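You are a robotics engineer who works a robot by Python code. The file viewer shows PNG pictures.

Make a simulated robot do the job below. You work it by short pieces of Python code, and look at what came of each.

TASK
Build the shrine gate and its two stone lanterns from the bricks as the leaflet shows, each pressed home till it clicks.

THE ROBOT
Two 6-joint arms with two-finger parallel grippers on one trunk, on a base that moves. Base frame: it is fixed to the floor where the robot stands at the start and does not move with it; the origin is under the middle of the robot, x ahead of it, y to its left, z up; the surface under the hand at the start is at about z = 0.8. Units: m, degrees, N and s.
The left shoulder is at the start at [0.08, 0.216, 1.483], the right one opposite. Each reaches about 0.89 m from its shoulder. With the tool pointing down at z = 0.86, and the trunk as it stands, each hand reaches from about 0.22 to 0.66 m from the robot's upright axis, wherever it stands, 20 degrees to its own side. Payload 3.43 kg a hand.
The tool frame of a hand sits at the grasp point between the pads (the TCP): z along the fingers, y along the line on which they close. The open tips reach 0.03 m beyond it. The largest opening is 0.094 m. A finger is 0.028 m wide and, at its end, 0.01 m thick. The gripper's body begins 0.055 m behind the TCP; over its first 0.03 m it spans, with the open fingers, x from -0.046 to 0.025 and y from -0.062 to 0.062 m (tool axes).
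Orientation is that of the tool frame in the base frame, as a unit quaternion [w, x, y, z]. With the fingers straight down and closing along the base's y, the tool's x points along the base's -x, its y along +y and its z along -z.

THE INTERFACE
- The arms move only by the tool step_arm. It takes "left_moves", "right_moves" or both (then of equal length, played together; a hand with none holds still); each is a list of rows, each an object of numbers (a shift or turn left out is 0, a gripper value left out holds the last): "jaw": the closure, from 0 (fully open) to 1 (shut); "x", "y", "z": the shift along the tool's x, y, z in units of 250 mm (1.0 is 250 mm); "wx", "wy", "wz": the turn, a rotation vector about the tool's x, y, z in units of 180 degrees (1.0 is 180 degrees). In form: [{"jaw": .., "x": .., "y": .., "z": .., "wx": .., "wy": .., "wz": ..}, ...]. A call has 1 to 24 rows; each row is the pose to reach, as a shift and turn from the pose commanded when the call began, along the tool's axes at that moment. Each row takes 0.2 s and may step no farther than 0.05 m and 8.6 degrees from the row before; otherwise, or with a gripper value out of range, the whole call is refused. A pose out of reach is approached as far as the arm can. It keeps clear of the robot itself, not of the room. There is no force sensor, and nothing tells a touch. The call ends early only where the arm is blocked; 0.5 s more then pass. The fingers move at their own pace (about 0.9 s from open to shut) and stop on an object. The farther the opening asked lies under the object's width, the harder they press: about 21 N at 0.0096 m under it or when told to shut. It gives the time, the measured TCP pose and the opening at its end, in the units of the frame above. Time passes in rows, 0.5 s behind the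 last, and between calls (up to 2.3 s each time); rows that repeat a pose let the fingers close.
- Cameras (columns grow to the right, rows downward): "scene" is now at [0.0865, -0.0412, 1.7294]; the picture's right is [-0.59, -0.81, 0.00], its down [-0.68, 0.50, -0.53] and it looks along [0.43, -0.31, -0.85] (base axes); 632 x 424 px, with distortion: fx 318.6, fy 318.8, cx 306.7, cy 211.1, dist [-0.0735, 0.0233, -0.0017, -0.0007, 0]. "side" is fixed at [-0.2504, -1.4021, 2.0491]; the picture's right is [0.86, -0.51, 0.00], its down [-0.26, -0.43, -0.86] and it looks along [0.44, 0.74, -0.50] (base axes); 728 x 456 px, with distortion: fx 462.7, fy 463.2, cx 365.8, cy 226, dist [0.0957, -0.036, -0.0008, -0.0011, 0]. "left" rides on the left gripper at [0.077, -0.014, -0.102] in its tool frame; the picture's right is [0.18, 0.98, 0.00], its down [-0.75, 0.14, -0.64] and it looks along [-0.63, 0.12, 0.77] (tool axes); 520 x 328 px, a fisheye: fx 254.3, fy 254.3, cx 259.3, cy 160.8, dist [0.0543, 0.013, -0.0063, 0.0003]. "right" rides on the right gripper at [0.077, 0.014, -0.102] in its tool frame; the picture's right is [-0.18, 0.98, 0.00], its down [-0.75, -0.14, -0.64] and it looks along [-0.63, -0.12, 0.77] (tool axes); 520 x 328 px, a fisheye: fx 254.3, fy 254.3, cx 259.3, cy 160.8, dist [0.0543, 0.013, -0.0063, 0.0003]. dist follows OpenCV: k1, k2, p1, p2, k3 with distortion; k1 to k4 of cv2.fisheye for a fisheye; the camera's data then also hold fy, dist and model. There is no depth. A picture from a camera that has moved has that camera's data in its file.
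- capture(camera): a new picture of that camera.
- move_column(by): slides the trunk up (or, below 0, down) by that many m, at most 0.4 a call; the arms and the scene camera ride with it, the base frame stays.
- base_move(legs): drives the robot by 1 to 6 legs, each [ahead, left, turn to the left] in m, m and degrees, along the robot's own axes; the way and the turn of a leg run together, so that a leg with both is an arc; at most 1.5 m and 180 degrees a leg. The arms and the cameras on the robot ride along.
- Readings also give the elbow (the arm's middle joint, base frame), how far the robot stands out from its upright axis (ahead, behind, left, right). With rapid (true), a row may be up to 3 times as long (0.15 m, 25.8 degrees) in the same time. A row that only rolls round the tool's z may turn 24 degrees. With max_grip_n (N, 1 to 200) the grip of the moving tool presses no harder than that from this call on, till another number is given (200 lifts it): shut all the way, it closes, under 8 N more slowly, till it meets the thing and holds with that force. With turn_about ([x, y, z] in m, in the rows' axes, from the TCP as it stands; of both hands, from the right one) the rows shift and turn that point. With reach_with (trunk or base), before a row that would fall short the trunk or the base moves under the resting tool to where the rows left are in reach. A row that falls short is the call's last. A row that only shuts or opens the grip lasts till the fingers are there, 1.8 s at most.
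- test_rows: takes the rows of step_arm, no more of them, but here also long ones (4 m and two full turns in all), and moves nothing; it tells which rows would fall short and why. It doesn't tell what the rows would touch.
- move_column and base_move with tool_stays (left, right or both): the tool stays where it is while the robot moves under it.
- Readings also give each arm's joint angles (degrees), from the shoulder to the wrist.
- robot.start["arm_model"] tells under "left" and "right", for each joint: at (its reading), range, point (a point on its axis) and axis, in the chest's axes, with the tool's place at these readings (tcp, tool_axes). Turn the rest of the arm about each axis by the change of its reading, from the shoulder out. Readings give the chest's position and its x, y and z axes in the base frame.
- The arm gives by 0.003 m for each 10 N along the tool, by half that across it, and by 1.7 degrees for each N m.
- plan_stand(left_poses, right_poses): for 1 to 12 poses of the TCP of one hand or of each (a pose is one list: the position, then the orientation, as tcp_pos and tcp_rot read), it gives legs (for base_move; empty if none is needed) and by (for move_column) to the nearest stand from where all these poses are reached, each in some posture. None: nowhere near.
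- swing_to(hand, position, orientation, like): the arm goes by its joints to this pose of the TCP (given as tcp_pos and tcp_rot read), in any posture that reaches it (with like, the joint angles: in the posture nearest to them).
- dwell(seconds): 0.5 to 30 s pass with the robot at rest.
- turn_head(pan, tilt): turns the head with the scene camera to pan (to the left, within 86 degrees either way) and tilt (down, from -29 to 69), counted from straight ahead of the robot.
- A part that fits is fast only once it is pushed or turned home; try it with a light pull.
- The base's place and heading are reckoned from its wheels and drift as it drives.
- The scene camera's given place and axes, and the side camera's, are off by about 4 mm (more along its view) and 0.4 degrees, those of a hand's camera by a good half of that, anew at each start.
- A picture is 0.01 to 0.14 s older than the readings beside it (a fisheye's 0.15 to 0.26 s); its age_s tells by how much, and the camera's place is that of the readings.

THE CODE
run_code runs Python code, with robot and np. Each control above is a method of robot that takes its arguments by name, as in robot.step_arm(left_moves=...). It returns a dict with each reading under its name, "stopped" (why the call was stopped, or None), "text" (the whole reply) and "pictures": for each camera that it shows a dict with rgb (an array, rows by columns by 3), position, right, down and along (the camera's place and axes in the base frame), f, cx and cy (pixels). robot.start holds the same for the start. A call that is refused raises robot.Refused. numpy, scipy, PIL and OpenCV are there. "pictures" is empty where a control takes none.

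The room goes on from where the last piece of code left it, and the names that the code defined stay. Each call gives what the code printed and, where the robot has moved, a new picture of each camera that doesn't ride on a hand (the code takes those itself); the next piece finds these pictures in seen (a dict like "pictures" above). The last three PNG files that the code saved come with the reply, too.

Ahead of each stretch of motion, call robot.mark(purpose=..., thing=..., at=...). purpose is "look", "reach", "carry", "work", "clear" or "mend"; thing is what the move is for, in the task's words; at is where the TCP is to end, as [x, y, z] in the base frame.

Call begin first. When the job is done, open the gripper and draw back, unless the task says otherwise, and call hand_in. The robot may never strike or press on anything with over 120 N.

Request:
begin()

```text
The code runs in /workdir/runs/start0.
clock: 0.0
left_tcp_pos: [0.5248, -0.0388, 1.066]
left_tcp_rot: [0.0, -0.001, 1.0, 0.0]
left_grip_width: 0.0941
left_joint angles: [-29.8, 28.7, 0.0, 84.3, 0.0, -113.0, 29.8]
left_elbow: [0.2589, 0.1086, 1.1808]
right_tcp_pos: [0.3792, -0.3923, 1.0134]
right_tcp_rot: [0.0, 0.001, 1.0, 0.0]
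right_grip_width: 0.0942
right_joint angles: [30.5, 0.9, 0.0, 113.6, 0.0, -114.5, -30.4]
right_elbow: [0.119, -0.237, 1.1205]
trunk travel left (down, up): [-0.814, 0.026]
robot x, y, heading: [-0.0004, -0.0031, 0.1]
stands out: [0.578, 0.332, 0.311, 0.454]
chest position: [0.0001, -0.0001, 1.4828]
chest axes: [[1.0, 0.0, -0.0002], [0.0, 1.0, 0.0001], [0.0002, -0.0001, 1.0]]
head pan, tilt: [-36.2, 58.0]
at 0 s; pictures: scene, side
```

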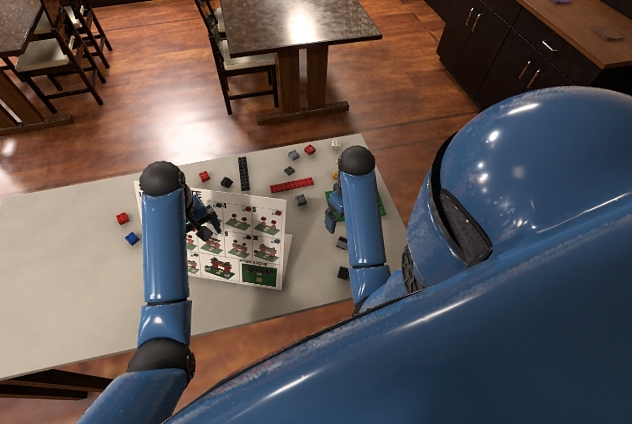

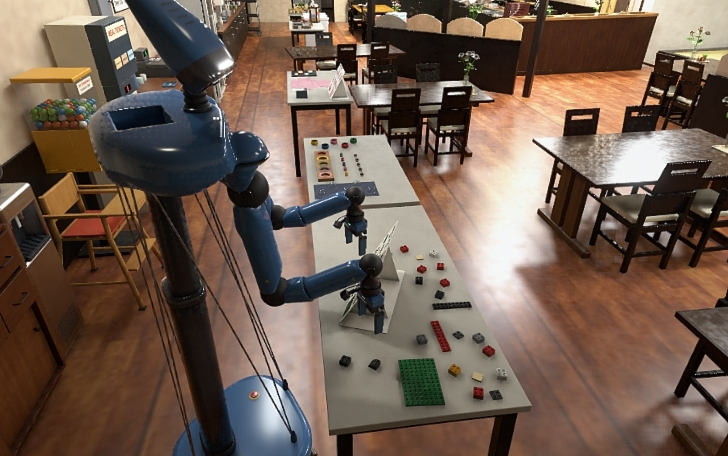

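```python
from PIL import Image
import cv2
print(robot.start.keys())
print(robot.start['arm_model'])
P={}
for c in ['scene','side','left','right']:
    r=robot.capture(camera=c)
    p=r['pictures'][c]; P[c]=p
    print(c,{k:v for k,v in p.items() if k!='rgb'})
def save(p,name,s=2,box=None):
    im=Image.fromarray(p['rgb'] if isinstance(p,dict) else p)
    if box: im=im.crop(box)
    im=im.resize((int(im.width*s),int(im.height*s)),Image.LANCZOS); im.save(name)
save(P['left'],'l.png',2.5);save(P['right'],'r.png',2.5);save(P['scene'],'s.png',4,(100,120,420,320))
```

```text
dict_keys(['stopped', 'text', 'clock', 'left_tcp_pos', 'left_tcp_rot', 'left_grip_width', 'left_joint angles', 'left_elbow', 'right_tcp_pos', 'right_tcp_rot', 'right_grip_width', 'right_joint angles', 'right_elbow', 'trunk travel left (down, up)', 'robot x, y, heading', 'stands out', 'chest position', 'chest axes', 'head pan, tilt', 'pictures', 'arm_model'])
{'left': {'at': [-29.78, 28.7, 0.0, 84.34, 0.0, -113.04, 29.78], 'range': [[-107.0, 107.0], [-66.0, 124.0], [0.0, 0.0], [2.0, 147.0], [-164.0, 164.0], [-115.0, 115.0], [-172.0, 172.0]], 'point': [[0.0797, 0.2158, 0.1021], [0.0797, 0.2158, 0.0002], [0.125, 0.1898, -0.0952], [0.259, 0.1131, -0.2999], [0.3527, 0.0595, -0.2941], [0.5252, -0.0392, -0.2096], [0.5252, -0.0392, -0.2796]], 'axis': [[-0.0002, 0.0001, 1.0], [-0.4967, -0.8679, 0.0], [0.0, 0.0, 0.0], [-0.4967, -0.8679, 0.0], [-0.7986, 0.4571, -0.3917], [-0.4967, -0.8679, -0.0001], [-0.0003, 0.0001, 1.0]], 'slides': [False, False, False, False, False, False, False], 'tcp': [0.5252, -0.0392, -0.4146], 'tool_axes': [[-1.0, 0.0, -0.0003], [0.0, 1.0, -0.0001], [0.0003, -0.0001, -1.0]]}, 'right': {'at': [30.54, 0.91, 0.0, 113.61, 0.03, -114.5, -30.43], 'range': [[-107.0, 107.0], [-66.0, 124.0], [0.0,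 0.0], [2.0, 147.0], [-164.0, 164.0], [-115.0, 115.0], [-172.0, 172.0]], 'point': [[0.0797, -0.2155, 0.1021], [0.0797, -0.2155, 0.0002], [0.0812, -0.2164, -0.1085], [0.1166, -0.2372, -0.3616], [0.2094, -0.292, -0.353], [0.3786, -0.3918, -0.2634], [0.3787, -0.3918, -0.3334]], 'axis': [[0.0002, -0.0001, -1.0], [-0.5081, -0.8613, 0.0], [0.0, 0.0, 0.0], [-0.5081, -0.8613, 0.0], [0.7836, -0.4622, 0.4152], [-0.5079, -0.8614, -0.0006], [0.0008, 0.0002, -1.0]], 'slides': [False, False, False, False, False, False, False], 'tcp': [0.3788, -0.3918, -0.4684], 'tool_axes': [[-1.0, 0.0016, -0.0008], [0.0016, 1.0, 0.0002], [0.0008, 0.0002, -1.0]]}}
scene {'position': array([ 0.0865, -0.0412,  1.7294]), 'right': array([-0.5901, -0.8073,  0.    ]), 'down': array([-0.6847,  0.5005, -0.5299]), 'along': array([ 0.4277, -0.3127, -0.8481]), 'f': 318.6, 'cx': 306.7, 'cy': 211.1, 'fy': 318.8, 'dist': array([-0.0735,  0.0233, -0.0017, -0.0007,  0.    ]), 'model': 'radial', 'age_s': 0.045}
side {'position': array([-0.2504, -1.4021,  2.0491]), 'right': array([ 0.8578, -0.514 ,  0.    ]), 'down': array([-0.259 , -0.4323, -0.8638]), 'along': array([ 0.444 ,  0.7409, -0.5039]), 'f': 462.7, 'cx': 365.8, 'cy': 226.0, 'fy': 463.2, 'dist': array([ 0.0957, -0.036 , -0.0008, -0.0011,  0.    ]), 'model': 'radial', 'age_s': 0.02}
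left {'position': array([ 0.4503, -0.0541,  1.1689]), 'right': array([-1.834e-01,  9.830e-01, -4.000e-04]), 'down': array([0.7536, 0.1409, 0.6421]), 'along': array([ 0.6312,  0.1175, -0.7667]), 'f': 254.3, 'cx': 259.3, 'cy': 160.8, 'fy': 254.3, 'dist': array([ 0.0543,  0.013 , -0.0063,  0.0003]), 'model': 'fisheye', 'age_s': 0.233}
right {'position': array([ 0.3021, -0.3773,  1.1157]), 'right': array([0.186 , 0.9825, 0.001 ]), 'down': array([ 0.7536, -0.1434,  0.6414]), 'along': array([ 0.6303, -0.1185, -0.7672]), 'f': 254.3, 'cx': 259.3, 'cy': 160.8, 'fy': 254.3, 'dist': array([ 0.0543,  0.013 , -0.0063,  0.0003]), 'model': 'fisheye', 'age_s': 0.156}
at 0 s; pictures: l.png, r.png, s.png
```

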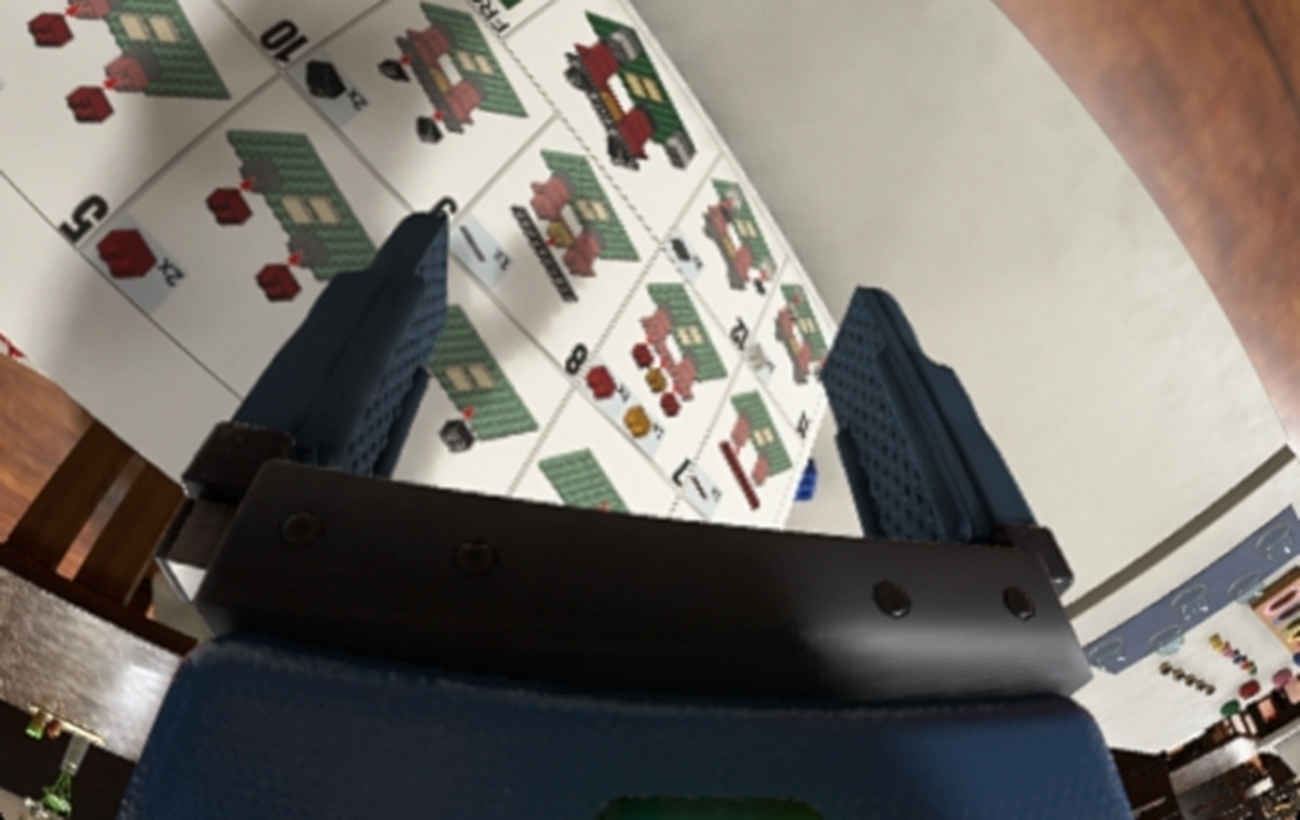

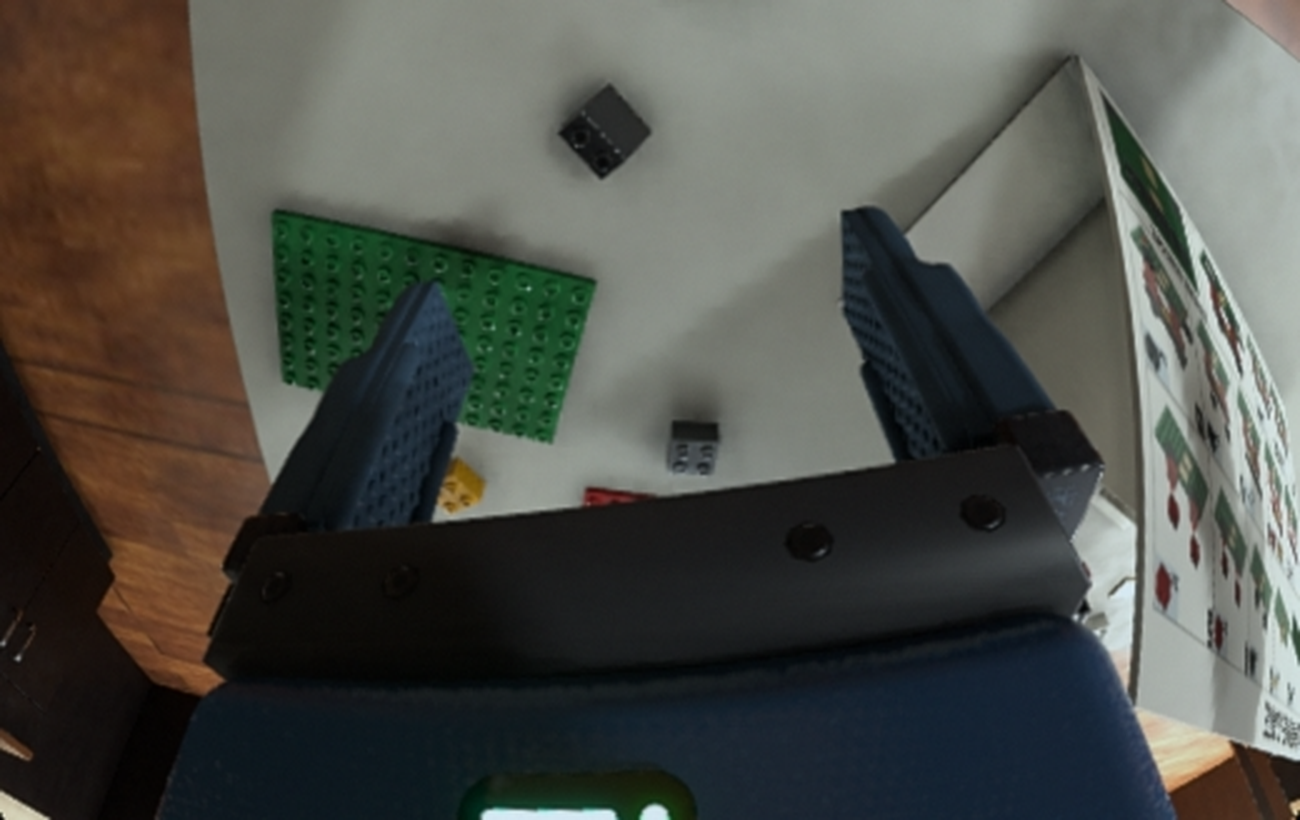

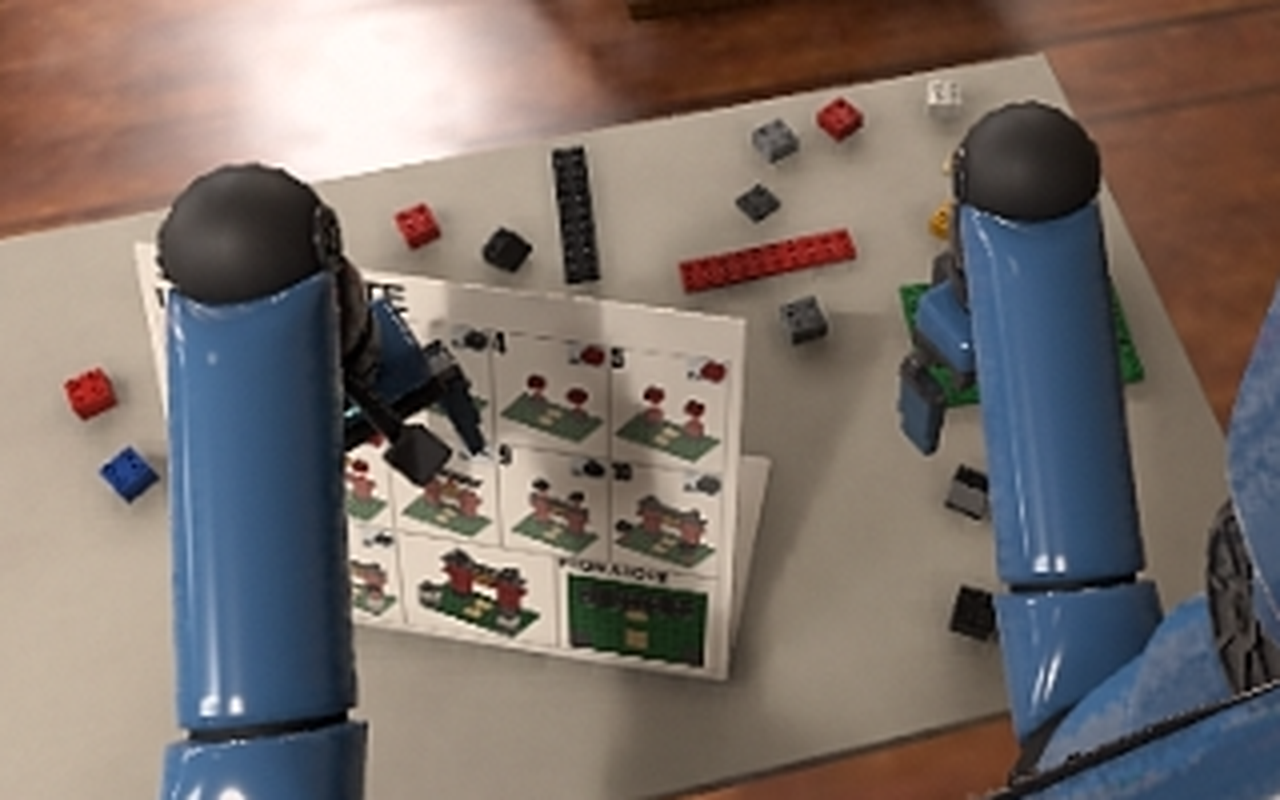

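```python
from scipy.spatial.transform import Rotation as Ro
def camR(p): return np.array([p['right'],p['down'],p['along']])
def Kof(p): return np.array([[p['f'],0,p['cx']],[0,p.get('fy',p['f']),p['cy']],[0,0,1.]])
def proj(p,X):
    X=np.atleast_2d(np.array(X,float)); c=(X-p['position'])@camR(p).T
    d=p['dist']
    if p['model']=='fisheye':
        r=np.hypot(c[:,0],c[:,1]); th=np.arctan2(r,c[:,2])
        td=th*(1+d[0]*th**2+d[1]*th**4+d[2]*th**6+d[3]*th**8)
        s=td/np.maximum(r,1e-9); x=c[:,0]*s;y=c[:,1]*s
    else:
        a=c[:,0]/c[:,2];b=c[:,1]/c[:,2];r2=a*a+b*b
        k=1+d[0]*r2+d[1]*r2**2+d[4]*r2**3
        x=a*k+2*d[2]*a*b+d[3]*(r2+2*a*a); y=b*k+d[2]*(r2+2*b*b)+2*d[3]*a*b
    return np.stack([p['f']*x+p['cx'],p['fy']*y+p['cy']],1)
def ray(p,uv):
    uv=np.atleast_2d(np.array(uv,float))
    if p['model']=='fisheye':
        x=(uv[:,0]-p['cx'])/p['f'];y=(uv[:,1]-p['cy'])/p['fy'];td=np.hypot(x,y);th=td.copy();d=p['dist']
        for i in range(20):
            th=td/(1+d[0]*th**2+d[1]*th**4+d[2]*th**6+d[3]*th**8)
        s=np.sin(th)/np.maximum(td,1e-9)
        c=np.stack([x*s,y*s,np.cos(th)],1)
    else:
        n=cv2.undistortPoints(uv.reshape(-1,1,2),Kof(p),np.array(p['dist'])).reshape(-1,2)
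        c=np.c_[n,np.ones(len(n))]; c/=np.linalg.norm(c,axis=1)[:,None]
    return c@camR(p)
def hit(p,uv,z):
    d=ray(p,uv); t=(z-p['position'][2])/d[:,2]
    return p['position']+d*t[:,None]
def tri(obs):
    A=np.zeros((3,3));b=np.zeros(3)
    for p,uv in obs:
        d=ray(p,uv)[0];M=np.eye(3)-np.outer(d,d);A+=M;b+=M@p['position']
    X=np.linalg.solve(A,b)
    return X,[float(np.linalg.norm(proj(p,X)[0]-uv)) for p,uv in obs]
def rect(p,O,U,V,w,h,res):
    # plane picture: origin O top-left, U right, V down, sizes w,h (m), res m/px
    nx,ny=int(round(w/res)),int(round(h/res))
    i,j=np.meshgrid(np.arange(nx),np.arange(ny))
    X=np.array(O)+(i.reshape(-1,1)*res)*np.array(U)+(j.reshape(-1,1)*res)*np.array(V)
    uv=proj(p,X).astype(np.float32)
    return cv2.remap(p['rgb'],uv[:,0].reshape(ny,nx),uv[:,1].reshape(ny,nx),cv2.INTER_CUBIC)
def top(p,x0,x1,y0,y1,z,res,grid=0.05):
    im=rect(p,[x1,y1,z],[0,-1,0],[-1,0,0],y1-y0,x1-x0,res).copy()
    if grid:
        for x in np.arange(np.ceil(x0/grid)*grid,x1,grid):
            v=int(round((x1-x)/res)); cv2.line(im,(0,v),(12,v),(255,255,0),1);cv2.putText(im,'%.2f'%x,(14,v+4),0,0.4,(255,255,0),1)
        for y in np.arange(np.ceil(y0/grid)*grid,y1,grid):
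            u=int(round((y1-y)/res)); cv2.line(im,(u,0),(u,12),(255,255,0),1);cv2.putText(im,'%.2f'%y,(u-16,24),0,0.4,(255,255,0),1)
    return im
Image.fromarray(top(P['scene'],0.2,0.95,-0.75,0.35,0.81,0.001)).save('a.png')
Image.fromarray(top(P['side'],0.2,0.95,-0.75,0.35,0.81,0.001)).save('b.png')
save(P['side'],'c.png',5,(310,210,550,440))
```

```text
at 0 s; pictures: a.png, b.png, c.png
```

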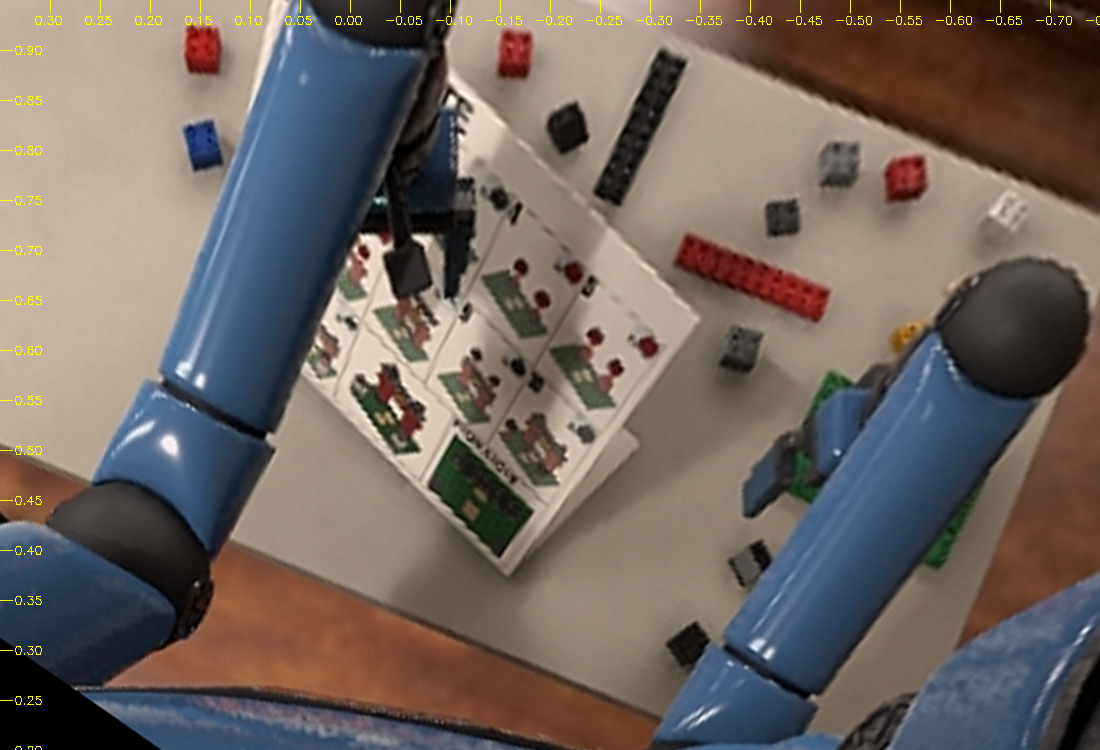

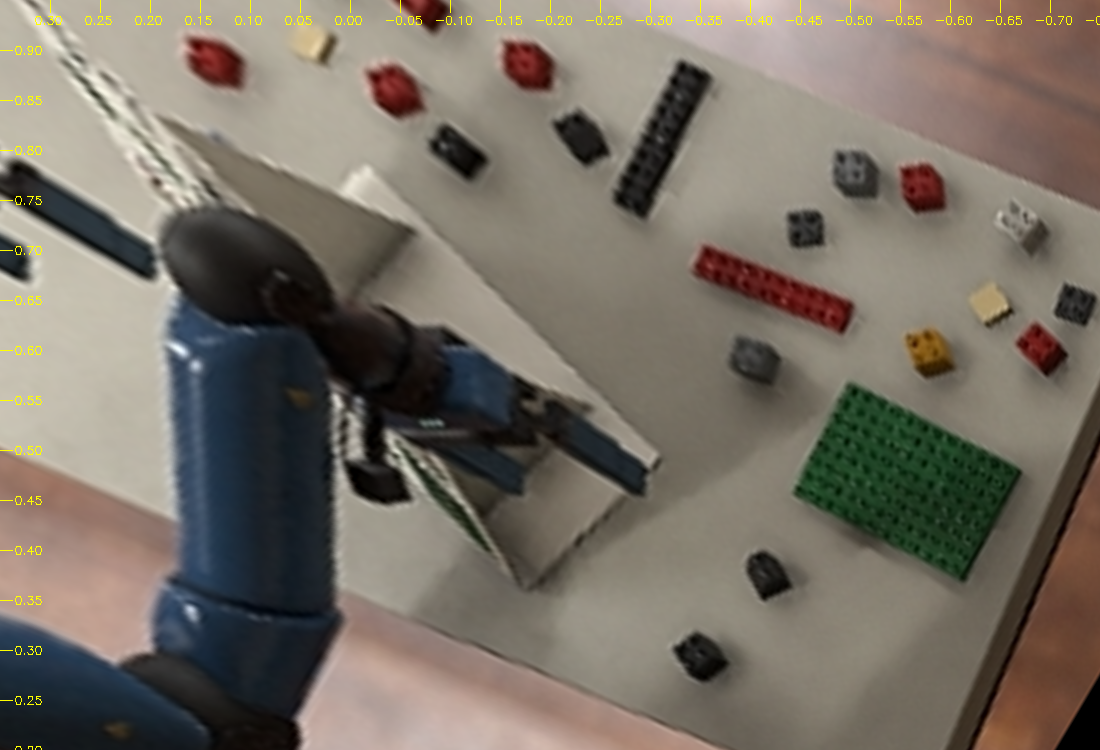

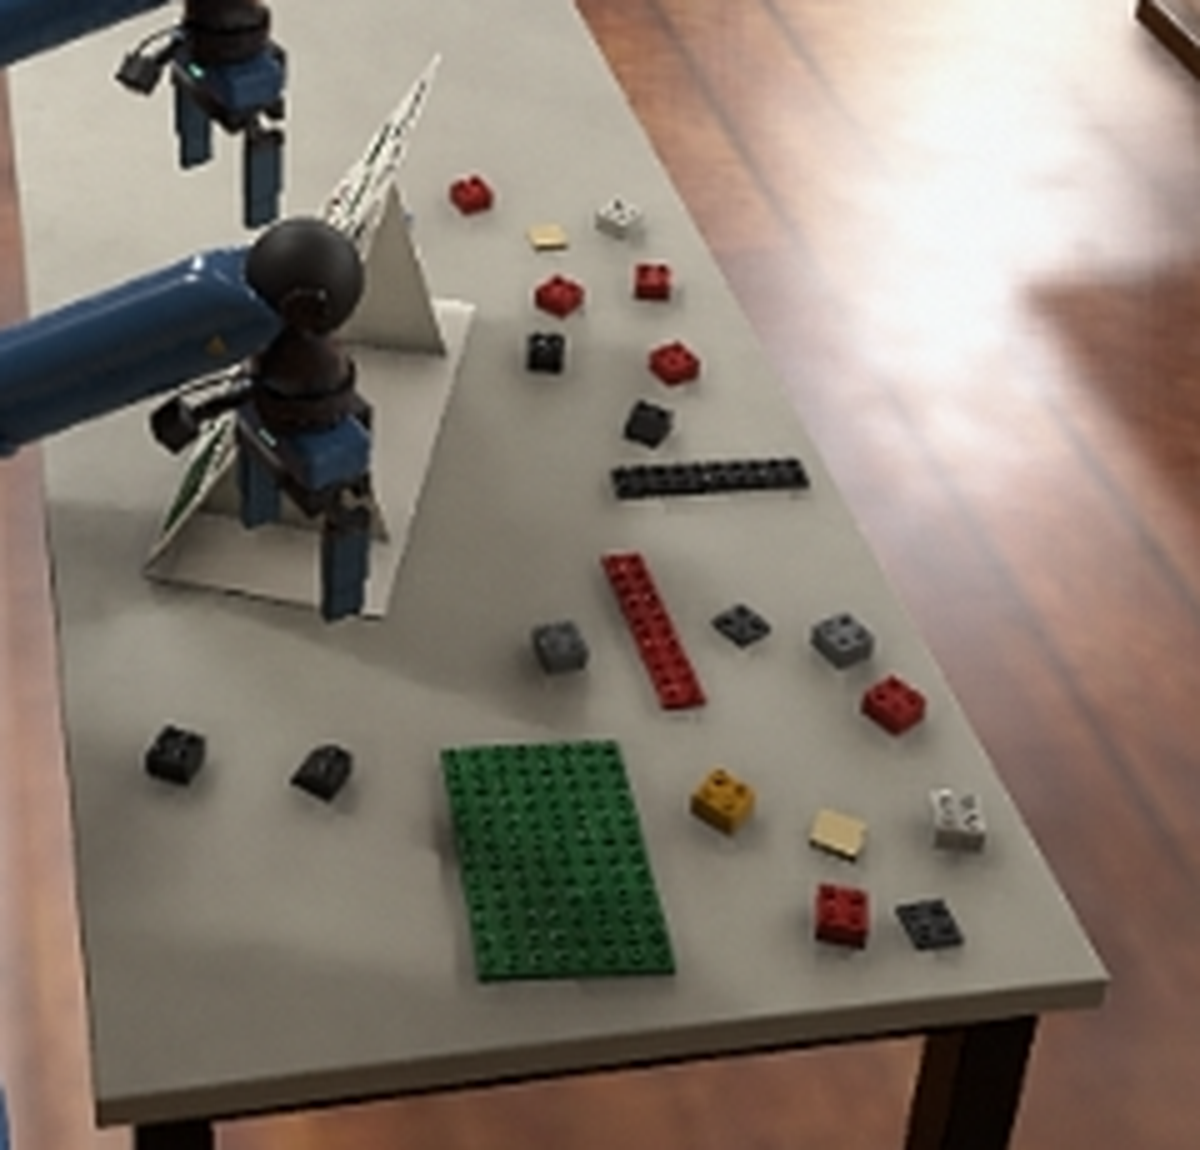

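```python
S=lambda u,v:(u/4+100-0.375,v/4+120-0.375)
D=lambda u,v:(u/5+310-0.4,v/5+210-0.4)
Hh=lambda u,v:(u/2.5-0.3,v/2.5-0.3)
sc,sd,l0,r0=P['scene'],P['side'],P['left'],P['right']
print('TL',tri([(sc,S(135,243)),(sd,D(438,55))]))
print('BR',tri([(sc,S(727,680)),(sd,D(145,572)),(r0,Hh(1075,57))]))
print('TR',tri([(sc,S(745,320)),(r0,Hh(1135,703))]))
print('base back R',tri([(sc,S(770,458)),(sd,D(383,616))]))
print('table corner',tri([(sc,S(1043,53)),(sd,D(1108,980))]))
print('plate',tri([(sc,S(900,286)),(sd,D(617,742)),(r0,Hh(553,443))]))
print('plate',tri([(sc,S(1143,380)),(sd,D(479,978)),(r0,Hh(274,211))]))
print('plate',tri([(sd,D(441,750)),(r0,Hh(597,281))]))
print('plate',tri([(sd,D(675,970)),(r0,Hh(282,382))]))
Image.fromarray(top(P['side'],0.1,1.3,-0.9,0.6,0.80,0.0012)).save('b.png')
```

```text
TL (array([0.77153059, 0.03095115, 1.0580308 ]), [2.211940614635019, 1.3102659173888351])
BR (array([ 0.37403054, -0.15938873,  0.79425942]), [1.2632558837125607, 1.0123096318308002, 1.0451611956043814])
TR (array([ 0.48362138, -0.26665787,  1.06118173]), [0.6597761511931878, 2.365636019237969])
base back R (array([ 0.50992938, -0.29335925,  0.79291998]), [1.3197953523412116, 1.1323493401111115])
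table corner (array([ 0.73857481, -0.79666029,  0.78122049]), [0.8549910044147614, 1.0830431089464814])
plate (array([ 0.58189277, -0.49103746,  0.79940529]), [1.835449138377812, 1.502589408681772, 3.833208323343824])
plate (array([ 0.38090057, -0.60221217,  0.79830932]), [2.4470209141439847, 1.393023169450677, 5.310588422102381])
plate (array([ 0.46309018, -0.43713783,  0.80411521]), [0.7275139503244398, 1.828242650208651])
plate (array([ 0.48802299, -0.66551113,  0.80534252]), [1.1717311746744816, 2.1745486638136615])
at 0 s; pictures: b.png
```

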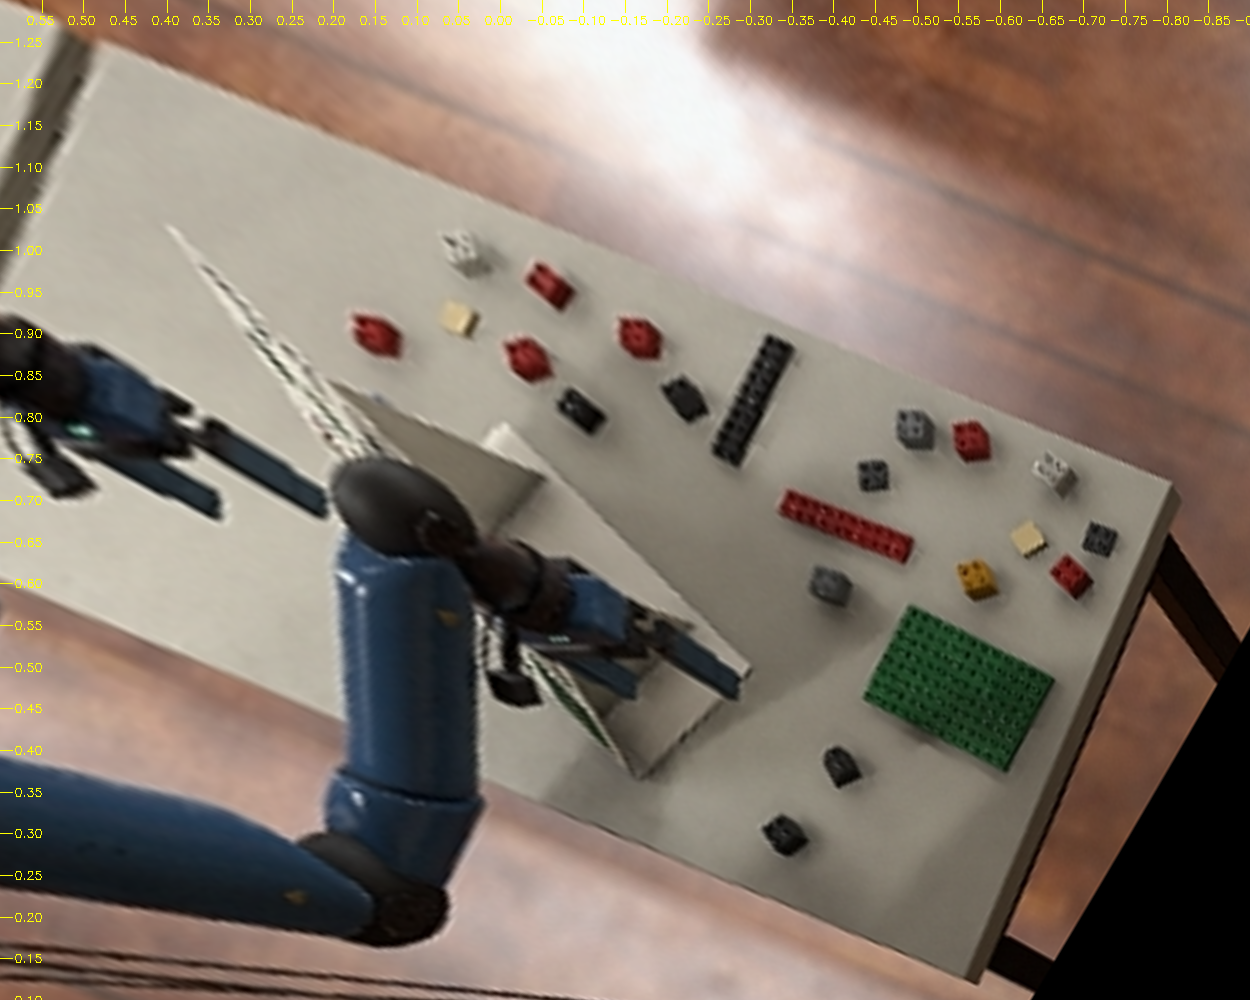

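```python
TL=np.array([0.7715,0.031,1.0595]);TR=np.array([0.4836,-0.2667,1.0595]);BR=np.array([0.374,-0.1594,0.794])
U=(TR-TL);U/=np.linalg.norm(U);V=BR-TR;V-=U*(V@U);V/=np.linalg.norm(V);Nn=np.cross(V,U)
print(U,V,Nn)
O=TL-0.02*U-0.02*V
Image.fromarray(rect(l0,O,U,V,0.46,0.35,0.00033)).save('a.png')
Image.fromarray(rect(sc,O,U,V,0.46,0.35,0.00033)).save('b.png')
```

```text
[-0.69517603 -0.71883954  0.        ] [-0.35957925  0.34774224 -0.86589728] [-0.6224412   0.60195103  0.50022185]
at 0 s; pictures: a.png, b.png
```

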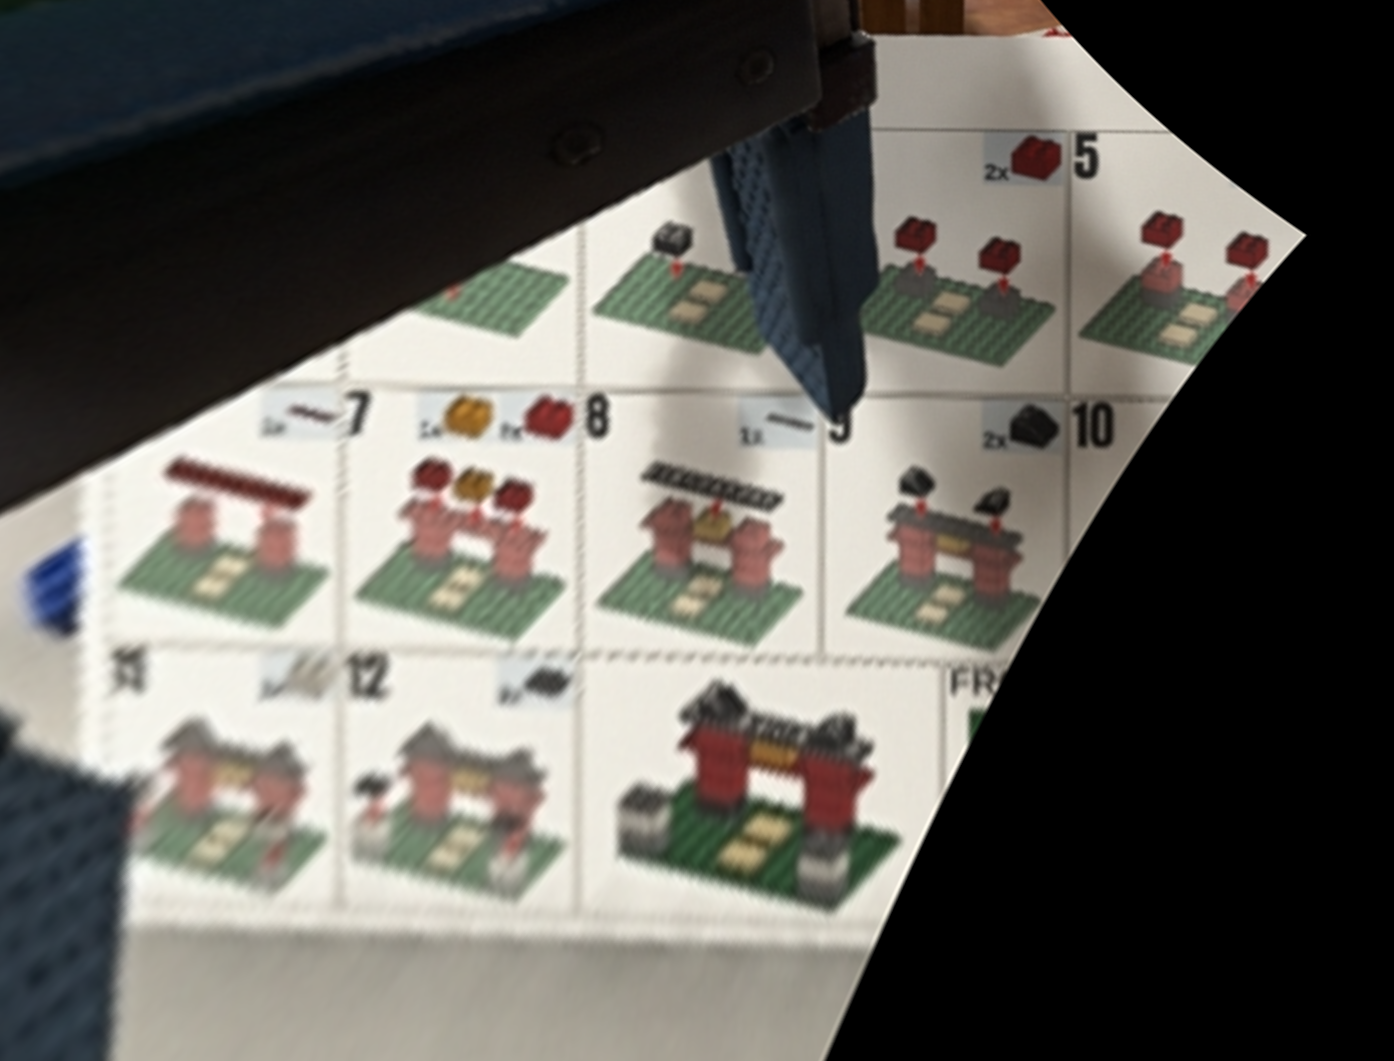

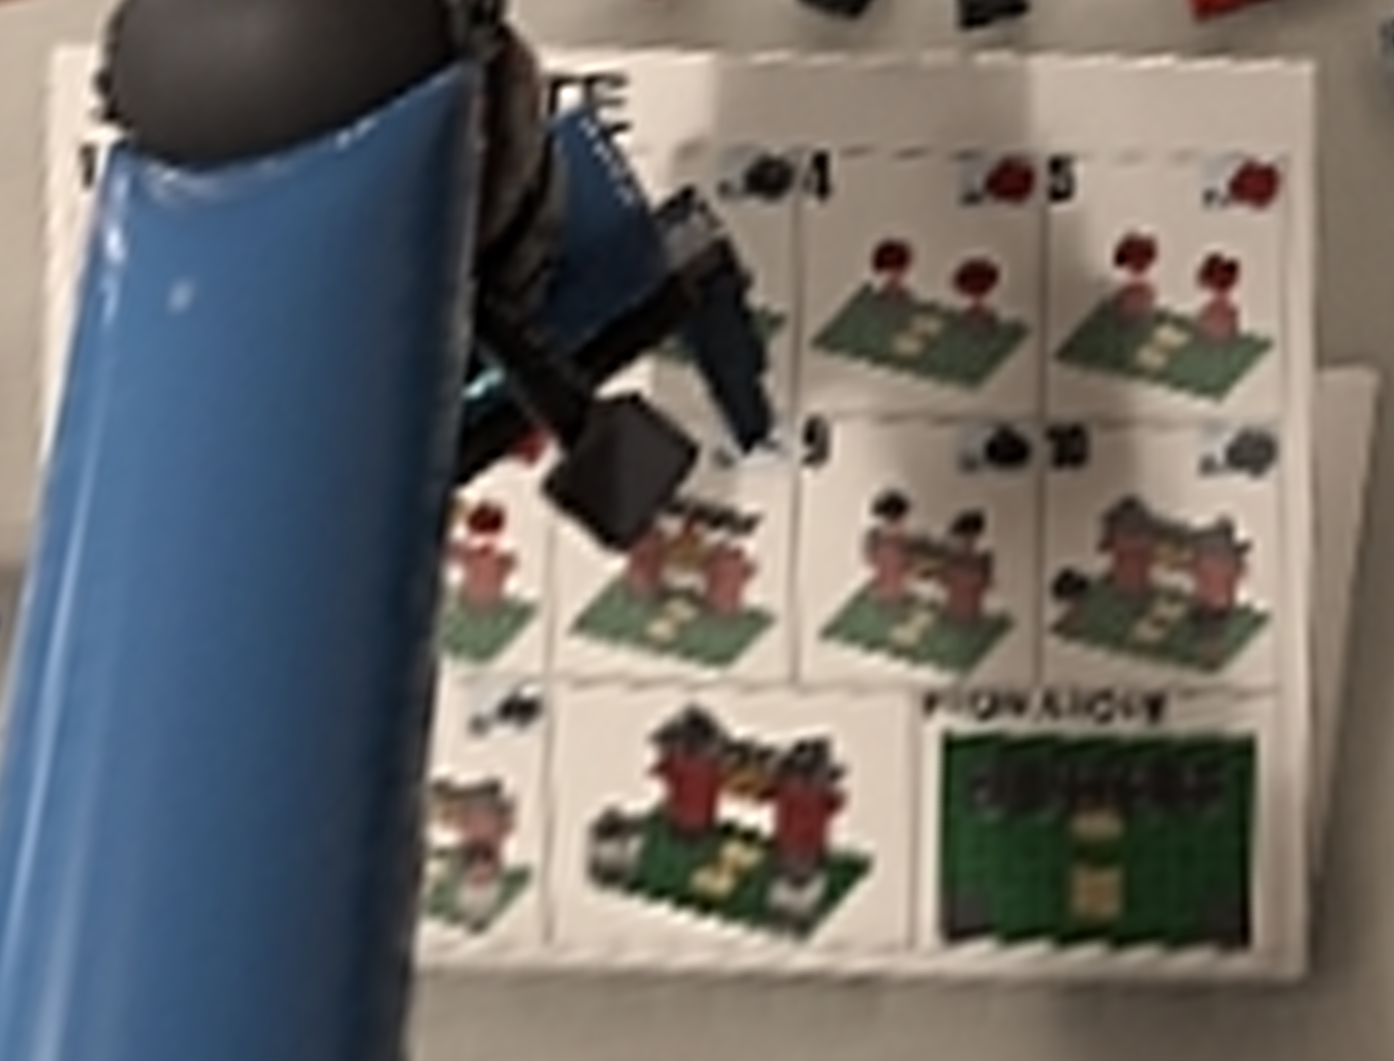

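```python
import time,pickle
from scipy.spatial.transform import Slerp
def q2R(q): return Ro.from_quat([q[1],q[2],q[3],q[0]]).as_matrix()
def R2q(R):
    q=Ro.from_matrix(R).as_quat(); return [q[3],q[0],q[1],q[2]]
def Rz(d): return Ro.from_euler('z',d,degrees=True).as_matrix()
def Ry(d): return Ro.from_euler('y',d,degrees=True).as_matrix()
def Rx(d): return Ro.from_euler('x',d,degrees=True).as_matrix()
RD=np.diag([-1.,1,-1])
def down(yaw,tilt=0): return Rz(yaw)@Ry(-tilt)@RD   # camera looks toward azimuth yaw; tilt lifts the fingers toward it
last=robot.start
def meas(h,r=None):
    r=r or last
    return np.array(r[h+'_tcp_pos'],float),q2R(r[h+'_tcp_rot'])
CMD={h:meas(h) for h in ['left','right']}
JAW={'left':0.,'right':0.}
def rows_of(h,poses,jaws=None):
    p0,R0=CMD[h];rows=[]
    for i,(p,R) in enumerate(poses):
        d=R0.T@(np.array(p)-p0)/0.25; w=Ro.from_matrix(R0.T@R).as_rotvec()/np.pi
        row=dict(x=float(d[0]),y=float(d[1]),z=float(d[2]),wx=float(w[0]),wy=float(w[1]),wz=float(w[2]))
        if jaws is not None and jaws[i] is not None: row['jaw']=float(jaws[i])
        rows.append(row)
    return rows
def path(h,wps,step=0.04,astep=7.5,rad=0.03,n=None,start=None):
    pts=[start or CMD[h]]+[(np.array(p,float),R) for p,R in wps]
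    dp=[];dR=[]
    for (a,Ra),(b,Rb) in zip(pts[:-1],pts[1:]):
        ang=np.degrees(Ro.from_matrix(Ra.T@Rb).magnitude())
        m=max(2,int(np.ceil(max(np.linalg.norm(b-a)/0.002,ang/0.375))))
        sl=Slerp([0,1],Ro.from_matrix([Ra,Rb]));t=np.arange(m)/m
        dp.append(a+(b-a)*t[:,None]);dR.append(sl(t).as_quat())
    dp=np.vstack(dp+[pts[-1][0][None]]);dq=np.vstack(dR+[Ro.from_matrix(pts[-1][1]).as_quat()[None]])
    for i in range(1,len(dq)):
        if dq[i]@dq[i-1]<0: dq[i]*=-1
    k=min(int(rad/0.002),len(dp)-1)
    if k>0 and len(pts)>2:
        def sm(A):
            B=np.vstack([2*A[0]-A[k:0:-1],A,2*A[-1]-A[-2:-k-2:-1]]);w=np.hanning(2*k+3)[1:-1];w/=w.sum()
            return np.stack([np.convolve(B[:,j],w,'valid') for j in range(A.shape[1])],1)
        dp=sm(dp);dq=sm(dq);dq/=np.linalg.norm(dq,axis=1)[:,None]
    RR=Ro.from_quat(dq)
    ds=np.maximum(np.linalg.norm(np.diff(dp,axis=0),axis=1)/step,np.degrees((RR[:-1].inv()*RR[1:]).magnitude())/astep)+1e-9
    s=np.r_[0,np.cumsum(ds)];L=s[-1]
    if n is None: n=int(np.ceil(L+1.1)) if L>0.6 else (2 if L>0.15 else 1)
    w=np.ones(n)
    if n>=3: w[0]=0.55;w[-1]=0.35
    ss=np.cumsum(w)/w.sum()*L
    pp=np.stack([np.interp(ss,s,dp[:,j]) for j in range(3)],1)
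    qq=np.stack([np.interp(ss,s,dq[:,j]) for j in range(4)],1)
    out=[(pp[i],Ro.from_quat(qq[i]).as_matrix()) for i in range(n)]
    out[-1]=pts[-1]
    return out
LOG=[]
def status(h):
    p,R=meas(h);pc,Rc=CMD[h]
    e=np.degrees(Ro.from_matrix(R@Rc.T).as_rotvec())
    print(h,'tcp',np.round(p,4),'err mm',np.round((p-pc)*1000,1),'deg',np.round(e,2),'w',last[h+'_grip_width'],'j',last[h+'_joint angles'],'chest',last['chest position'][2],'t',last['clock'])
def play(plans,quiet=False,**kw):
    # plans: {hand:(poses,jaws)}
    global last
    n=max(len(v[0]) for v in plans.values())
    pl={}
    for h,(po,ja) in plans.items():
        ja=list(ja) if ja is not None else [None]*len(po)
        pl[h]=(list(po)+[po[-1]]*(n-len(po)),ja+[None]*(n-len(ja)))
    for i in range(0,n,24):
        args={h+'_moves':rows_of(h,po[i:i+24],ja[i:i+24]) for h,(po,ja) in pl.items()}
        last=robot.step_arm(**args,**kw)
        for h,(po,ja) in pl.items():
            CMD[h]=(np.array(po[i:i+24][-1][0],float),po[i:i+24][-1][1])
            for j in ja[i:i+24]:
                if j is not None: JAW[h]=j
        LOG.append({k:v for k,v in last.items() if k!='pictures'})
        if last['stopped']:
            print('STOPPED',last['stopped'],last['text']);
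            raise RuntimeError('stopped')
    if not quiet:
        for h in plans: status(h)
    return last
def test(h,poses):
    idx=np.unique(np.linspace(0,len(poses)-1,min(24,len(poses))).round().astype(int))
    r=robot.test_rows(**{h+'_moves':rows_of(h,[poses[i] for i in idx])}); return r['text']
SH=[]
def shot(c,tag=''):
    r=robot.capture(camera=c);p=dict(r['pictures'][c]);p['tag']=tag;p['cam']=c
    if c in('left','right'):
        p['tcp']=meas(c);p['cmd']=CMD[c];p['w']=last[c+'_grip_width'];p['j']=last[c+'_joint angles']
    SH.append(p);return p
r=robot.capture(camera='left');print(r['text'],r.keys())
Image.fromarray(top(P['side'],-1.0,3.0,-2.2,1.8,0.0,0.004,0.25)).save('a.png')
Image.fromarray(top(P['scene'],-1.0,3.0,-2.2,1.8,0.0,0.004,0.25)).save('b.png')
save(P['side'],'c.png',2.2,(60,0,560,456))
def leaf_pose(u,v,d=0.19):
    R=down(-44,35)
    cam=TL+u*U+v*V+d*Nn
    return cam-R@np.array([0.077,-0.014,-0.102]),R
for uv in [(0.13,0.09),(0.32,0.22)]:
    p,R=leaf_pose(*uv);print(p,(p+R[:,2]*0.03-TL)@Nn);print(test('left',path('left',[(p,R)])))
print((CMD['left'][0]+np.array([0,0,-0.03])-TL)@Nn)
```

```text
taken dict_keys(['stopped', 'text', 'taken', 'pictures'])
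[0.62768335 0.00883289 1.03722327] 0.03783811561160283
every row is in reach
[ 0.4488546  -0.08254013  0.92465663] 0.03783811561160282
every row is in reach
0.09978484932871712
at 0 s; pictures: scene, side, a.png, b.png, c.png
```

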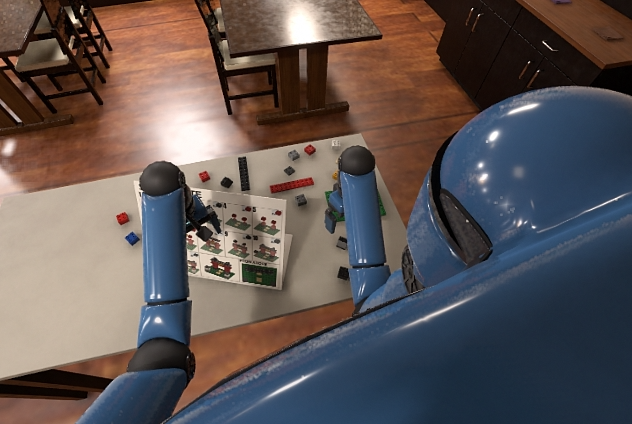

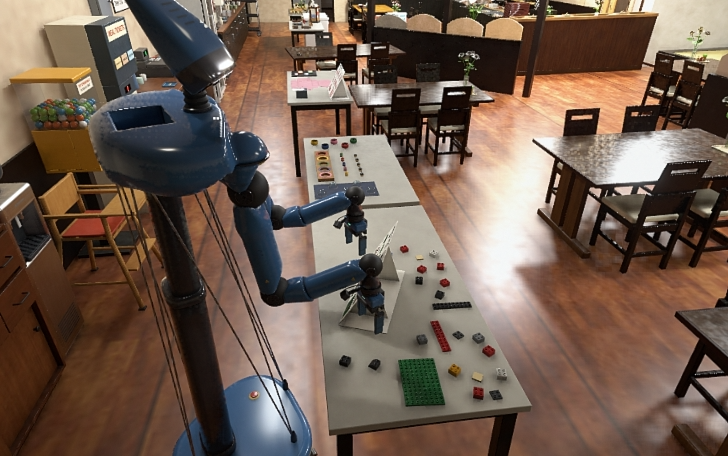

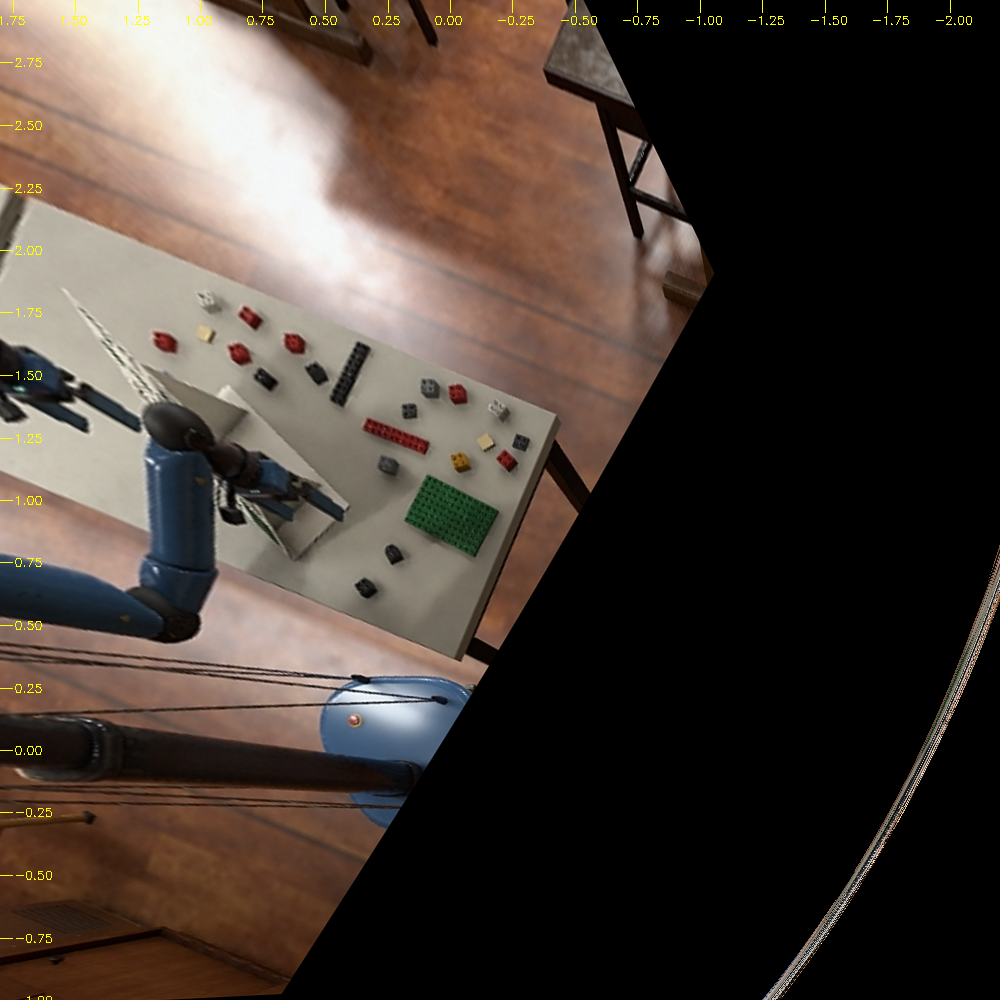

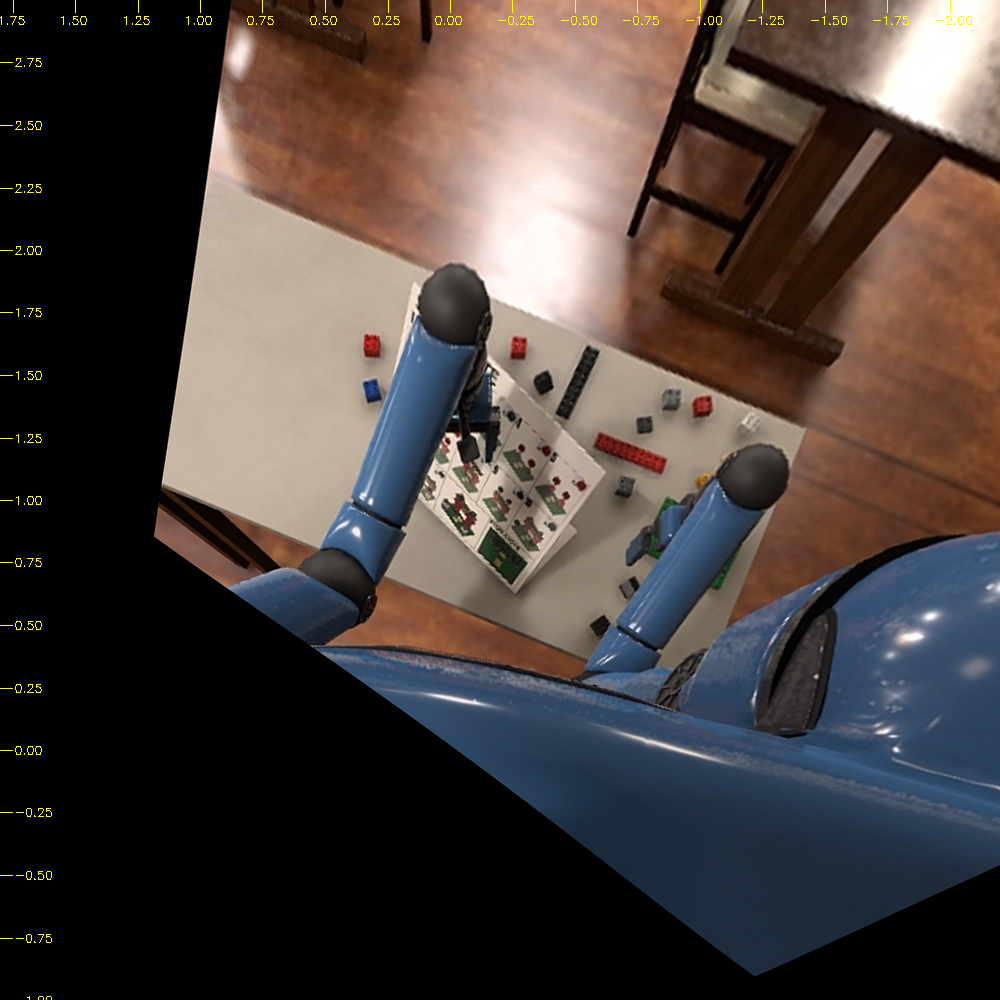

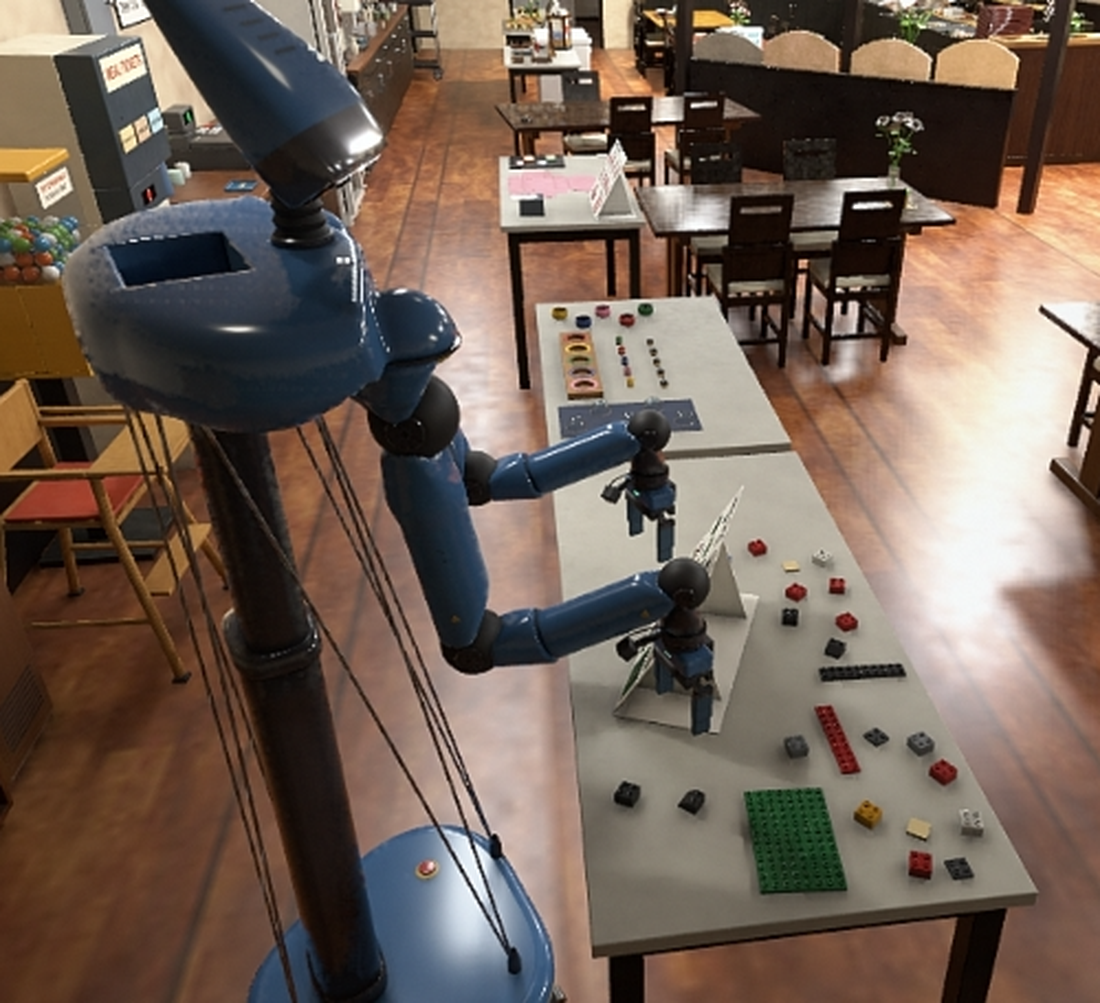

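```python
p,R=leaf_pose(0.14,0.10)
robot.mark(purpose='look',thing='leaflet',at=list(map(float,p)))
po=path('left',[(p,R)])
print(min((q+Rr@np.array([x,y,0.03])-TL)@Nn for q,Rr in po for x in(-.014,.014) for y in(-.057,.057)))
play({'left':(po,None)})
l1=shot('left','leaf1')
print(l1['position'],(l1['position']-l1['tcp'][0])@l1['tcp'][1],(l1['position']-l1['cmd'][0])@l1['cmd'][1])
Image.fromarray(rect(l1,O,U,V,0.36,0.27,0.00025)).save('a.png')
```

```text
0.03188918276751546
left tcp [0.6185 0.0049 1.0286] err mm [ 1.4 -0.2  0. ] deg [ 0.16 -0.25 -0.16] w 0.0941 j [-15.9, 19.2, 0.0, 85.3, 16.4, -73.3, -28.6] chest 1.4828 t 2.4
[0.521  0.0798 1.0672] [ 0.07773329 -0.01399656 -0.10182265] [ 0.07698149 -0.01306262 -0.1010685 ]
at 2 s; pictures: scene, side, a.png
```

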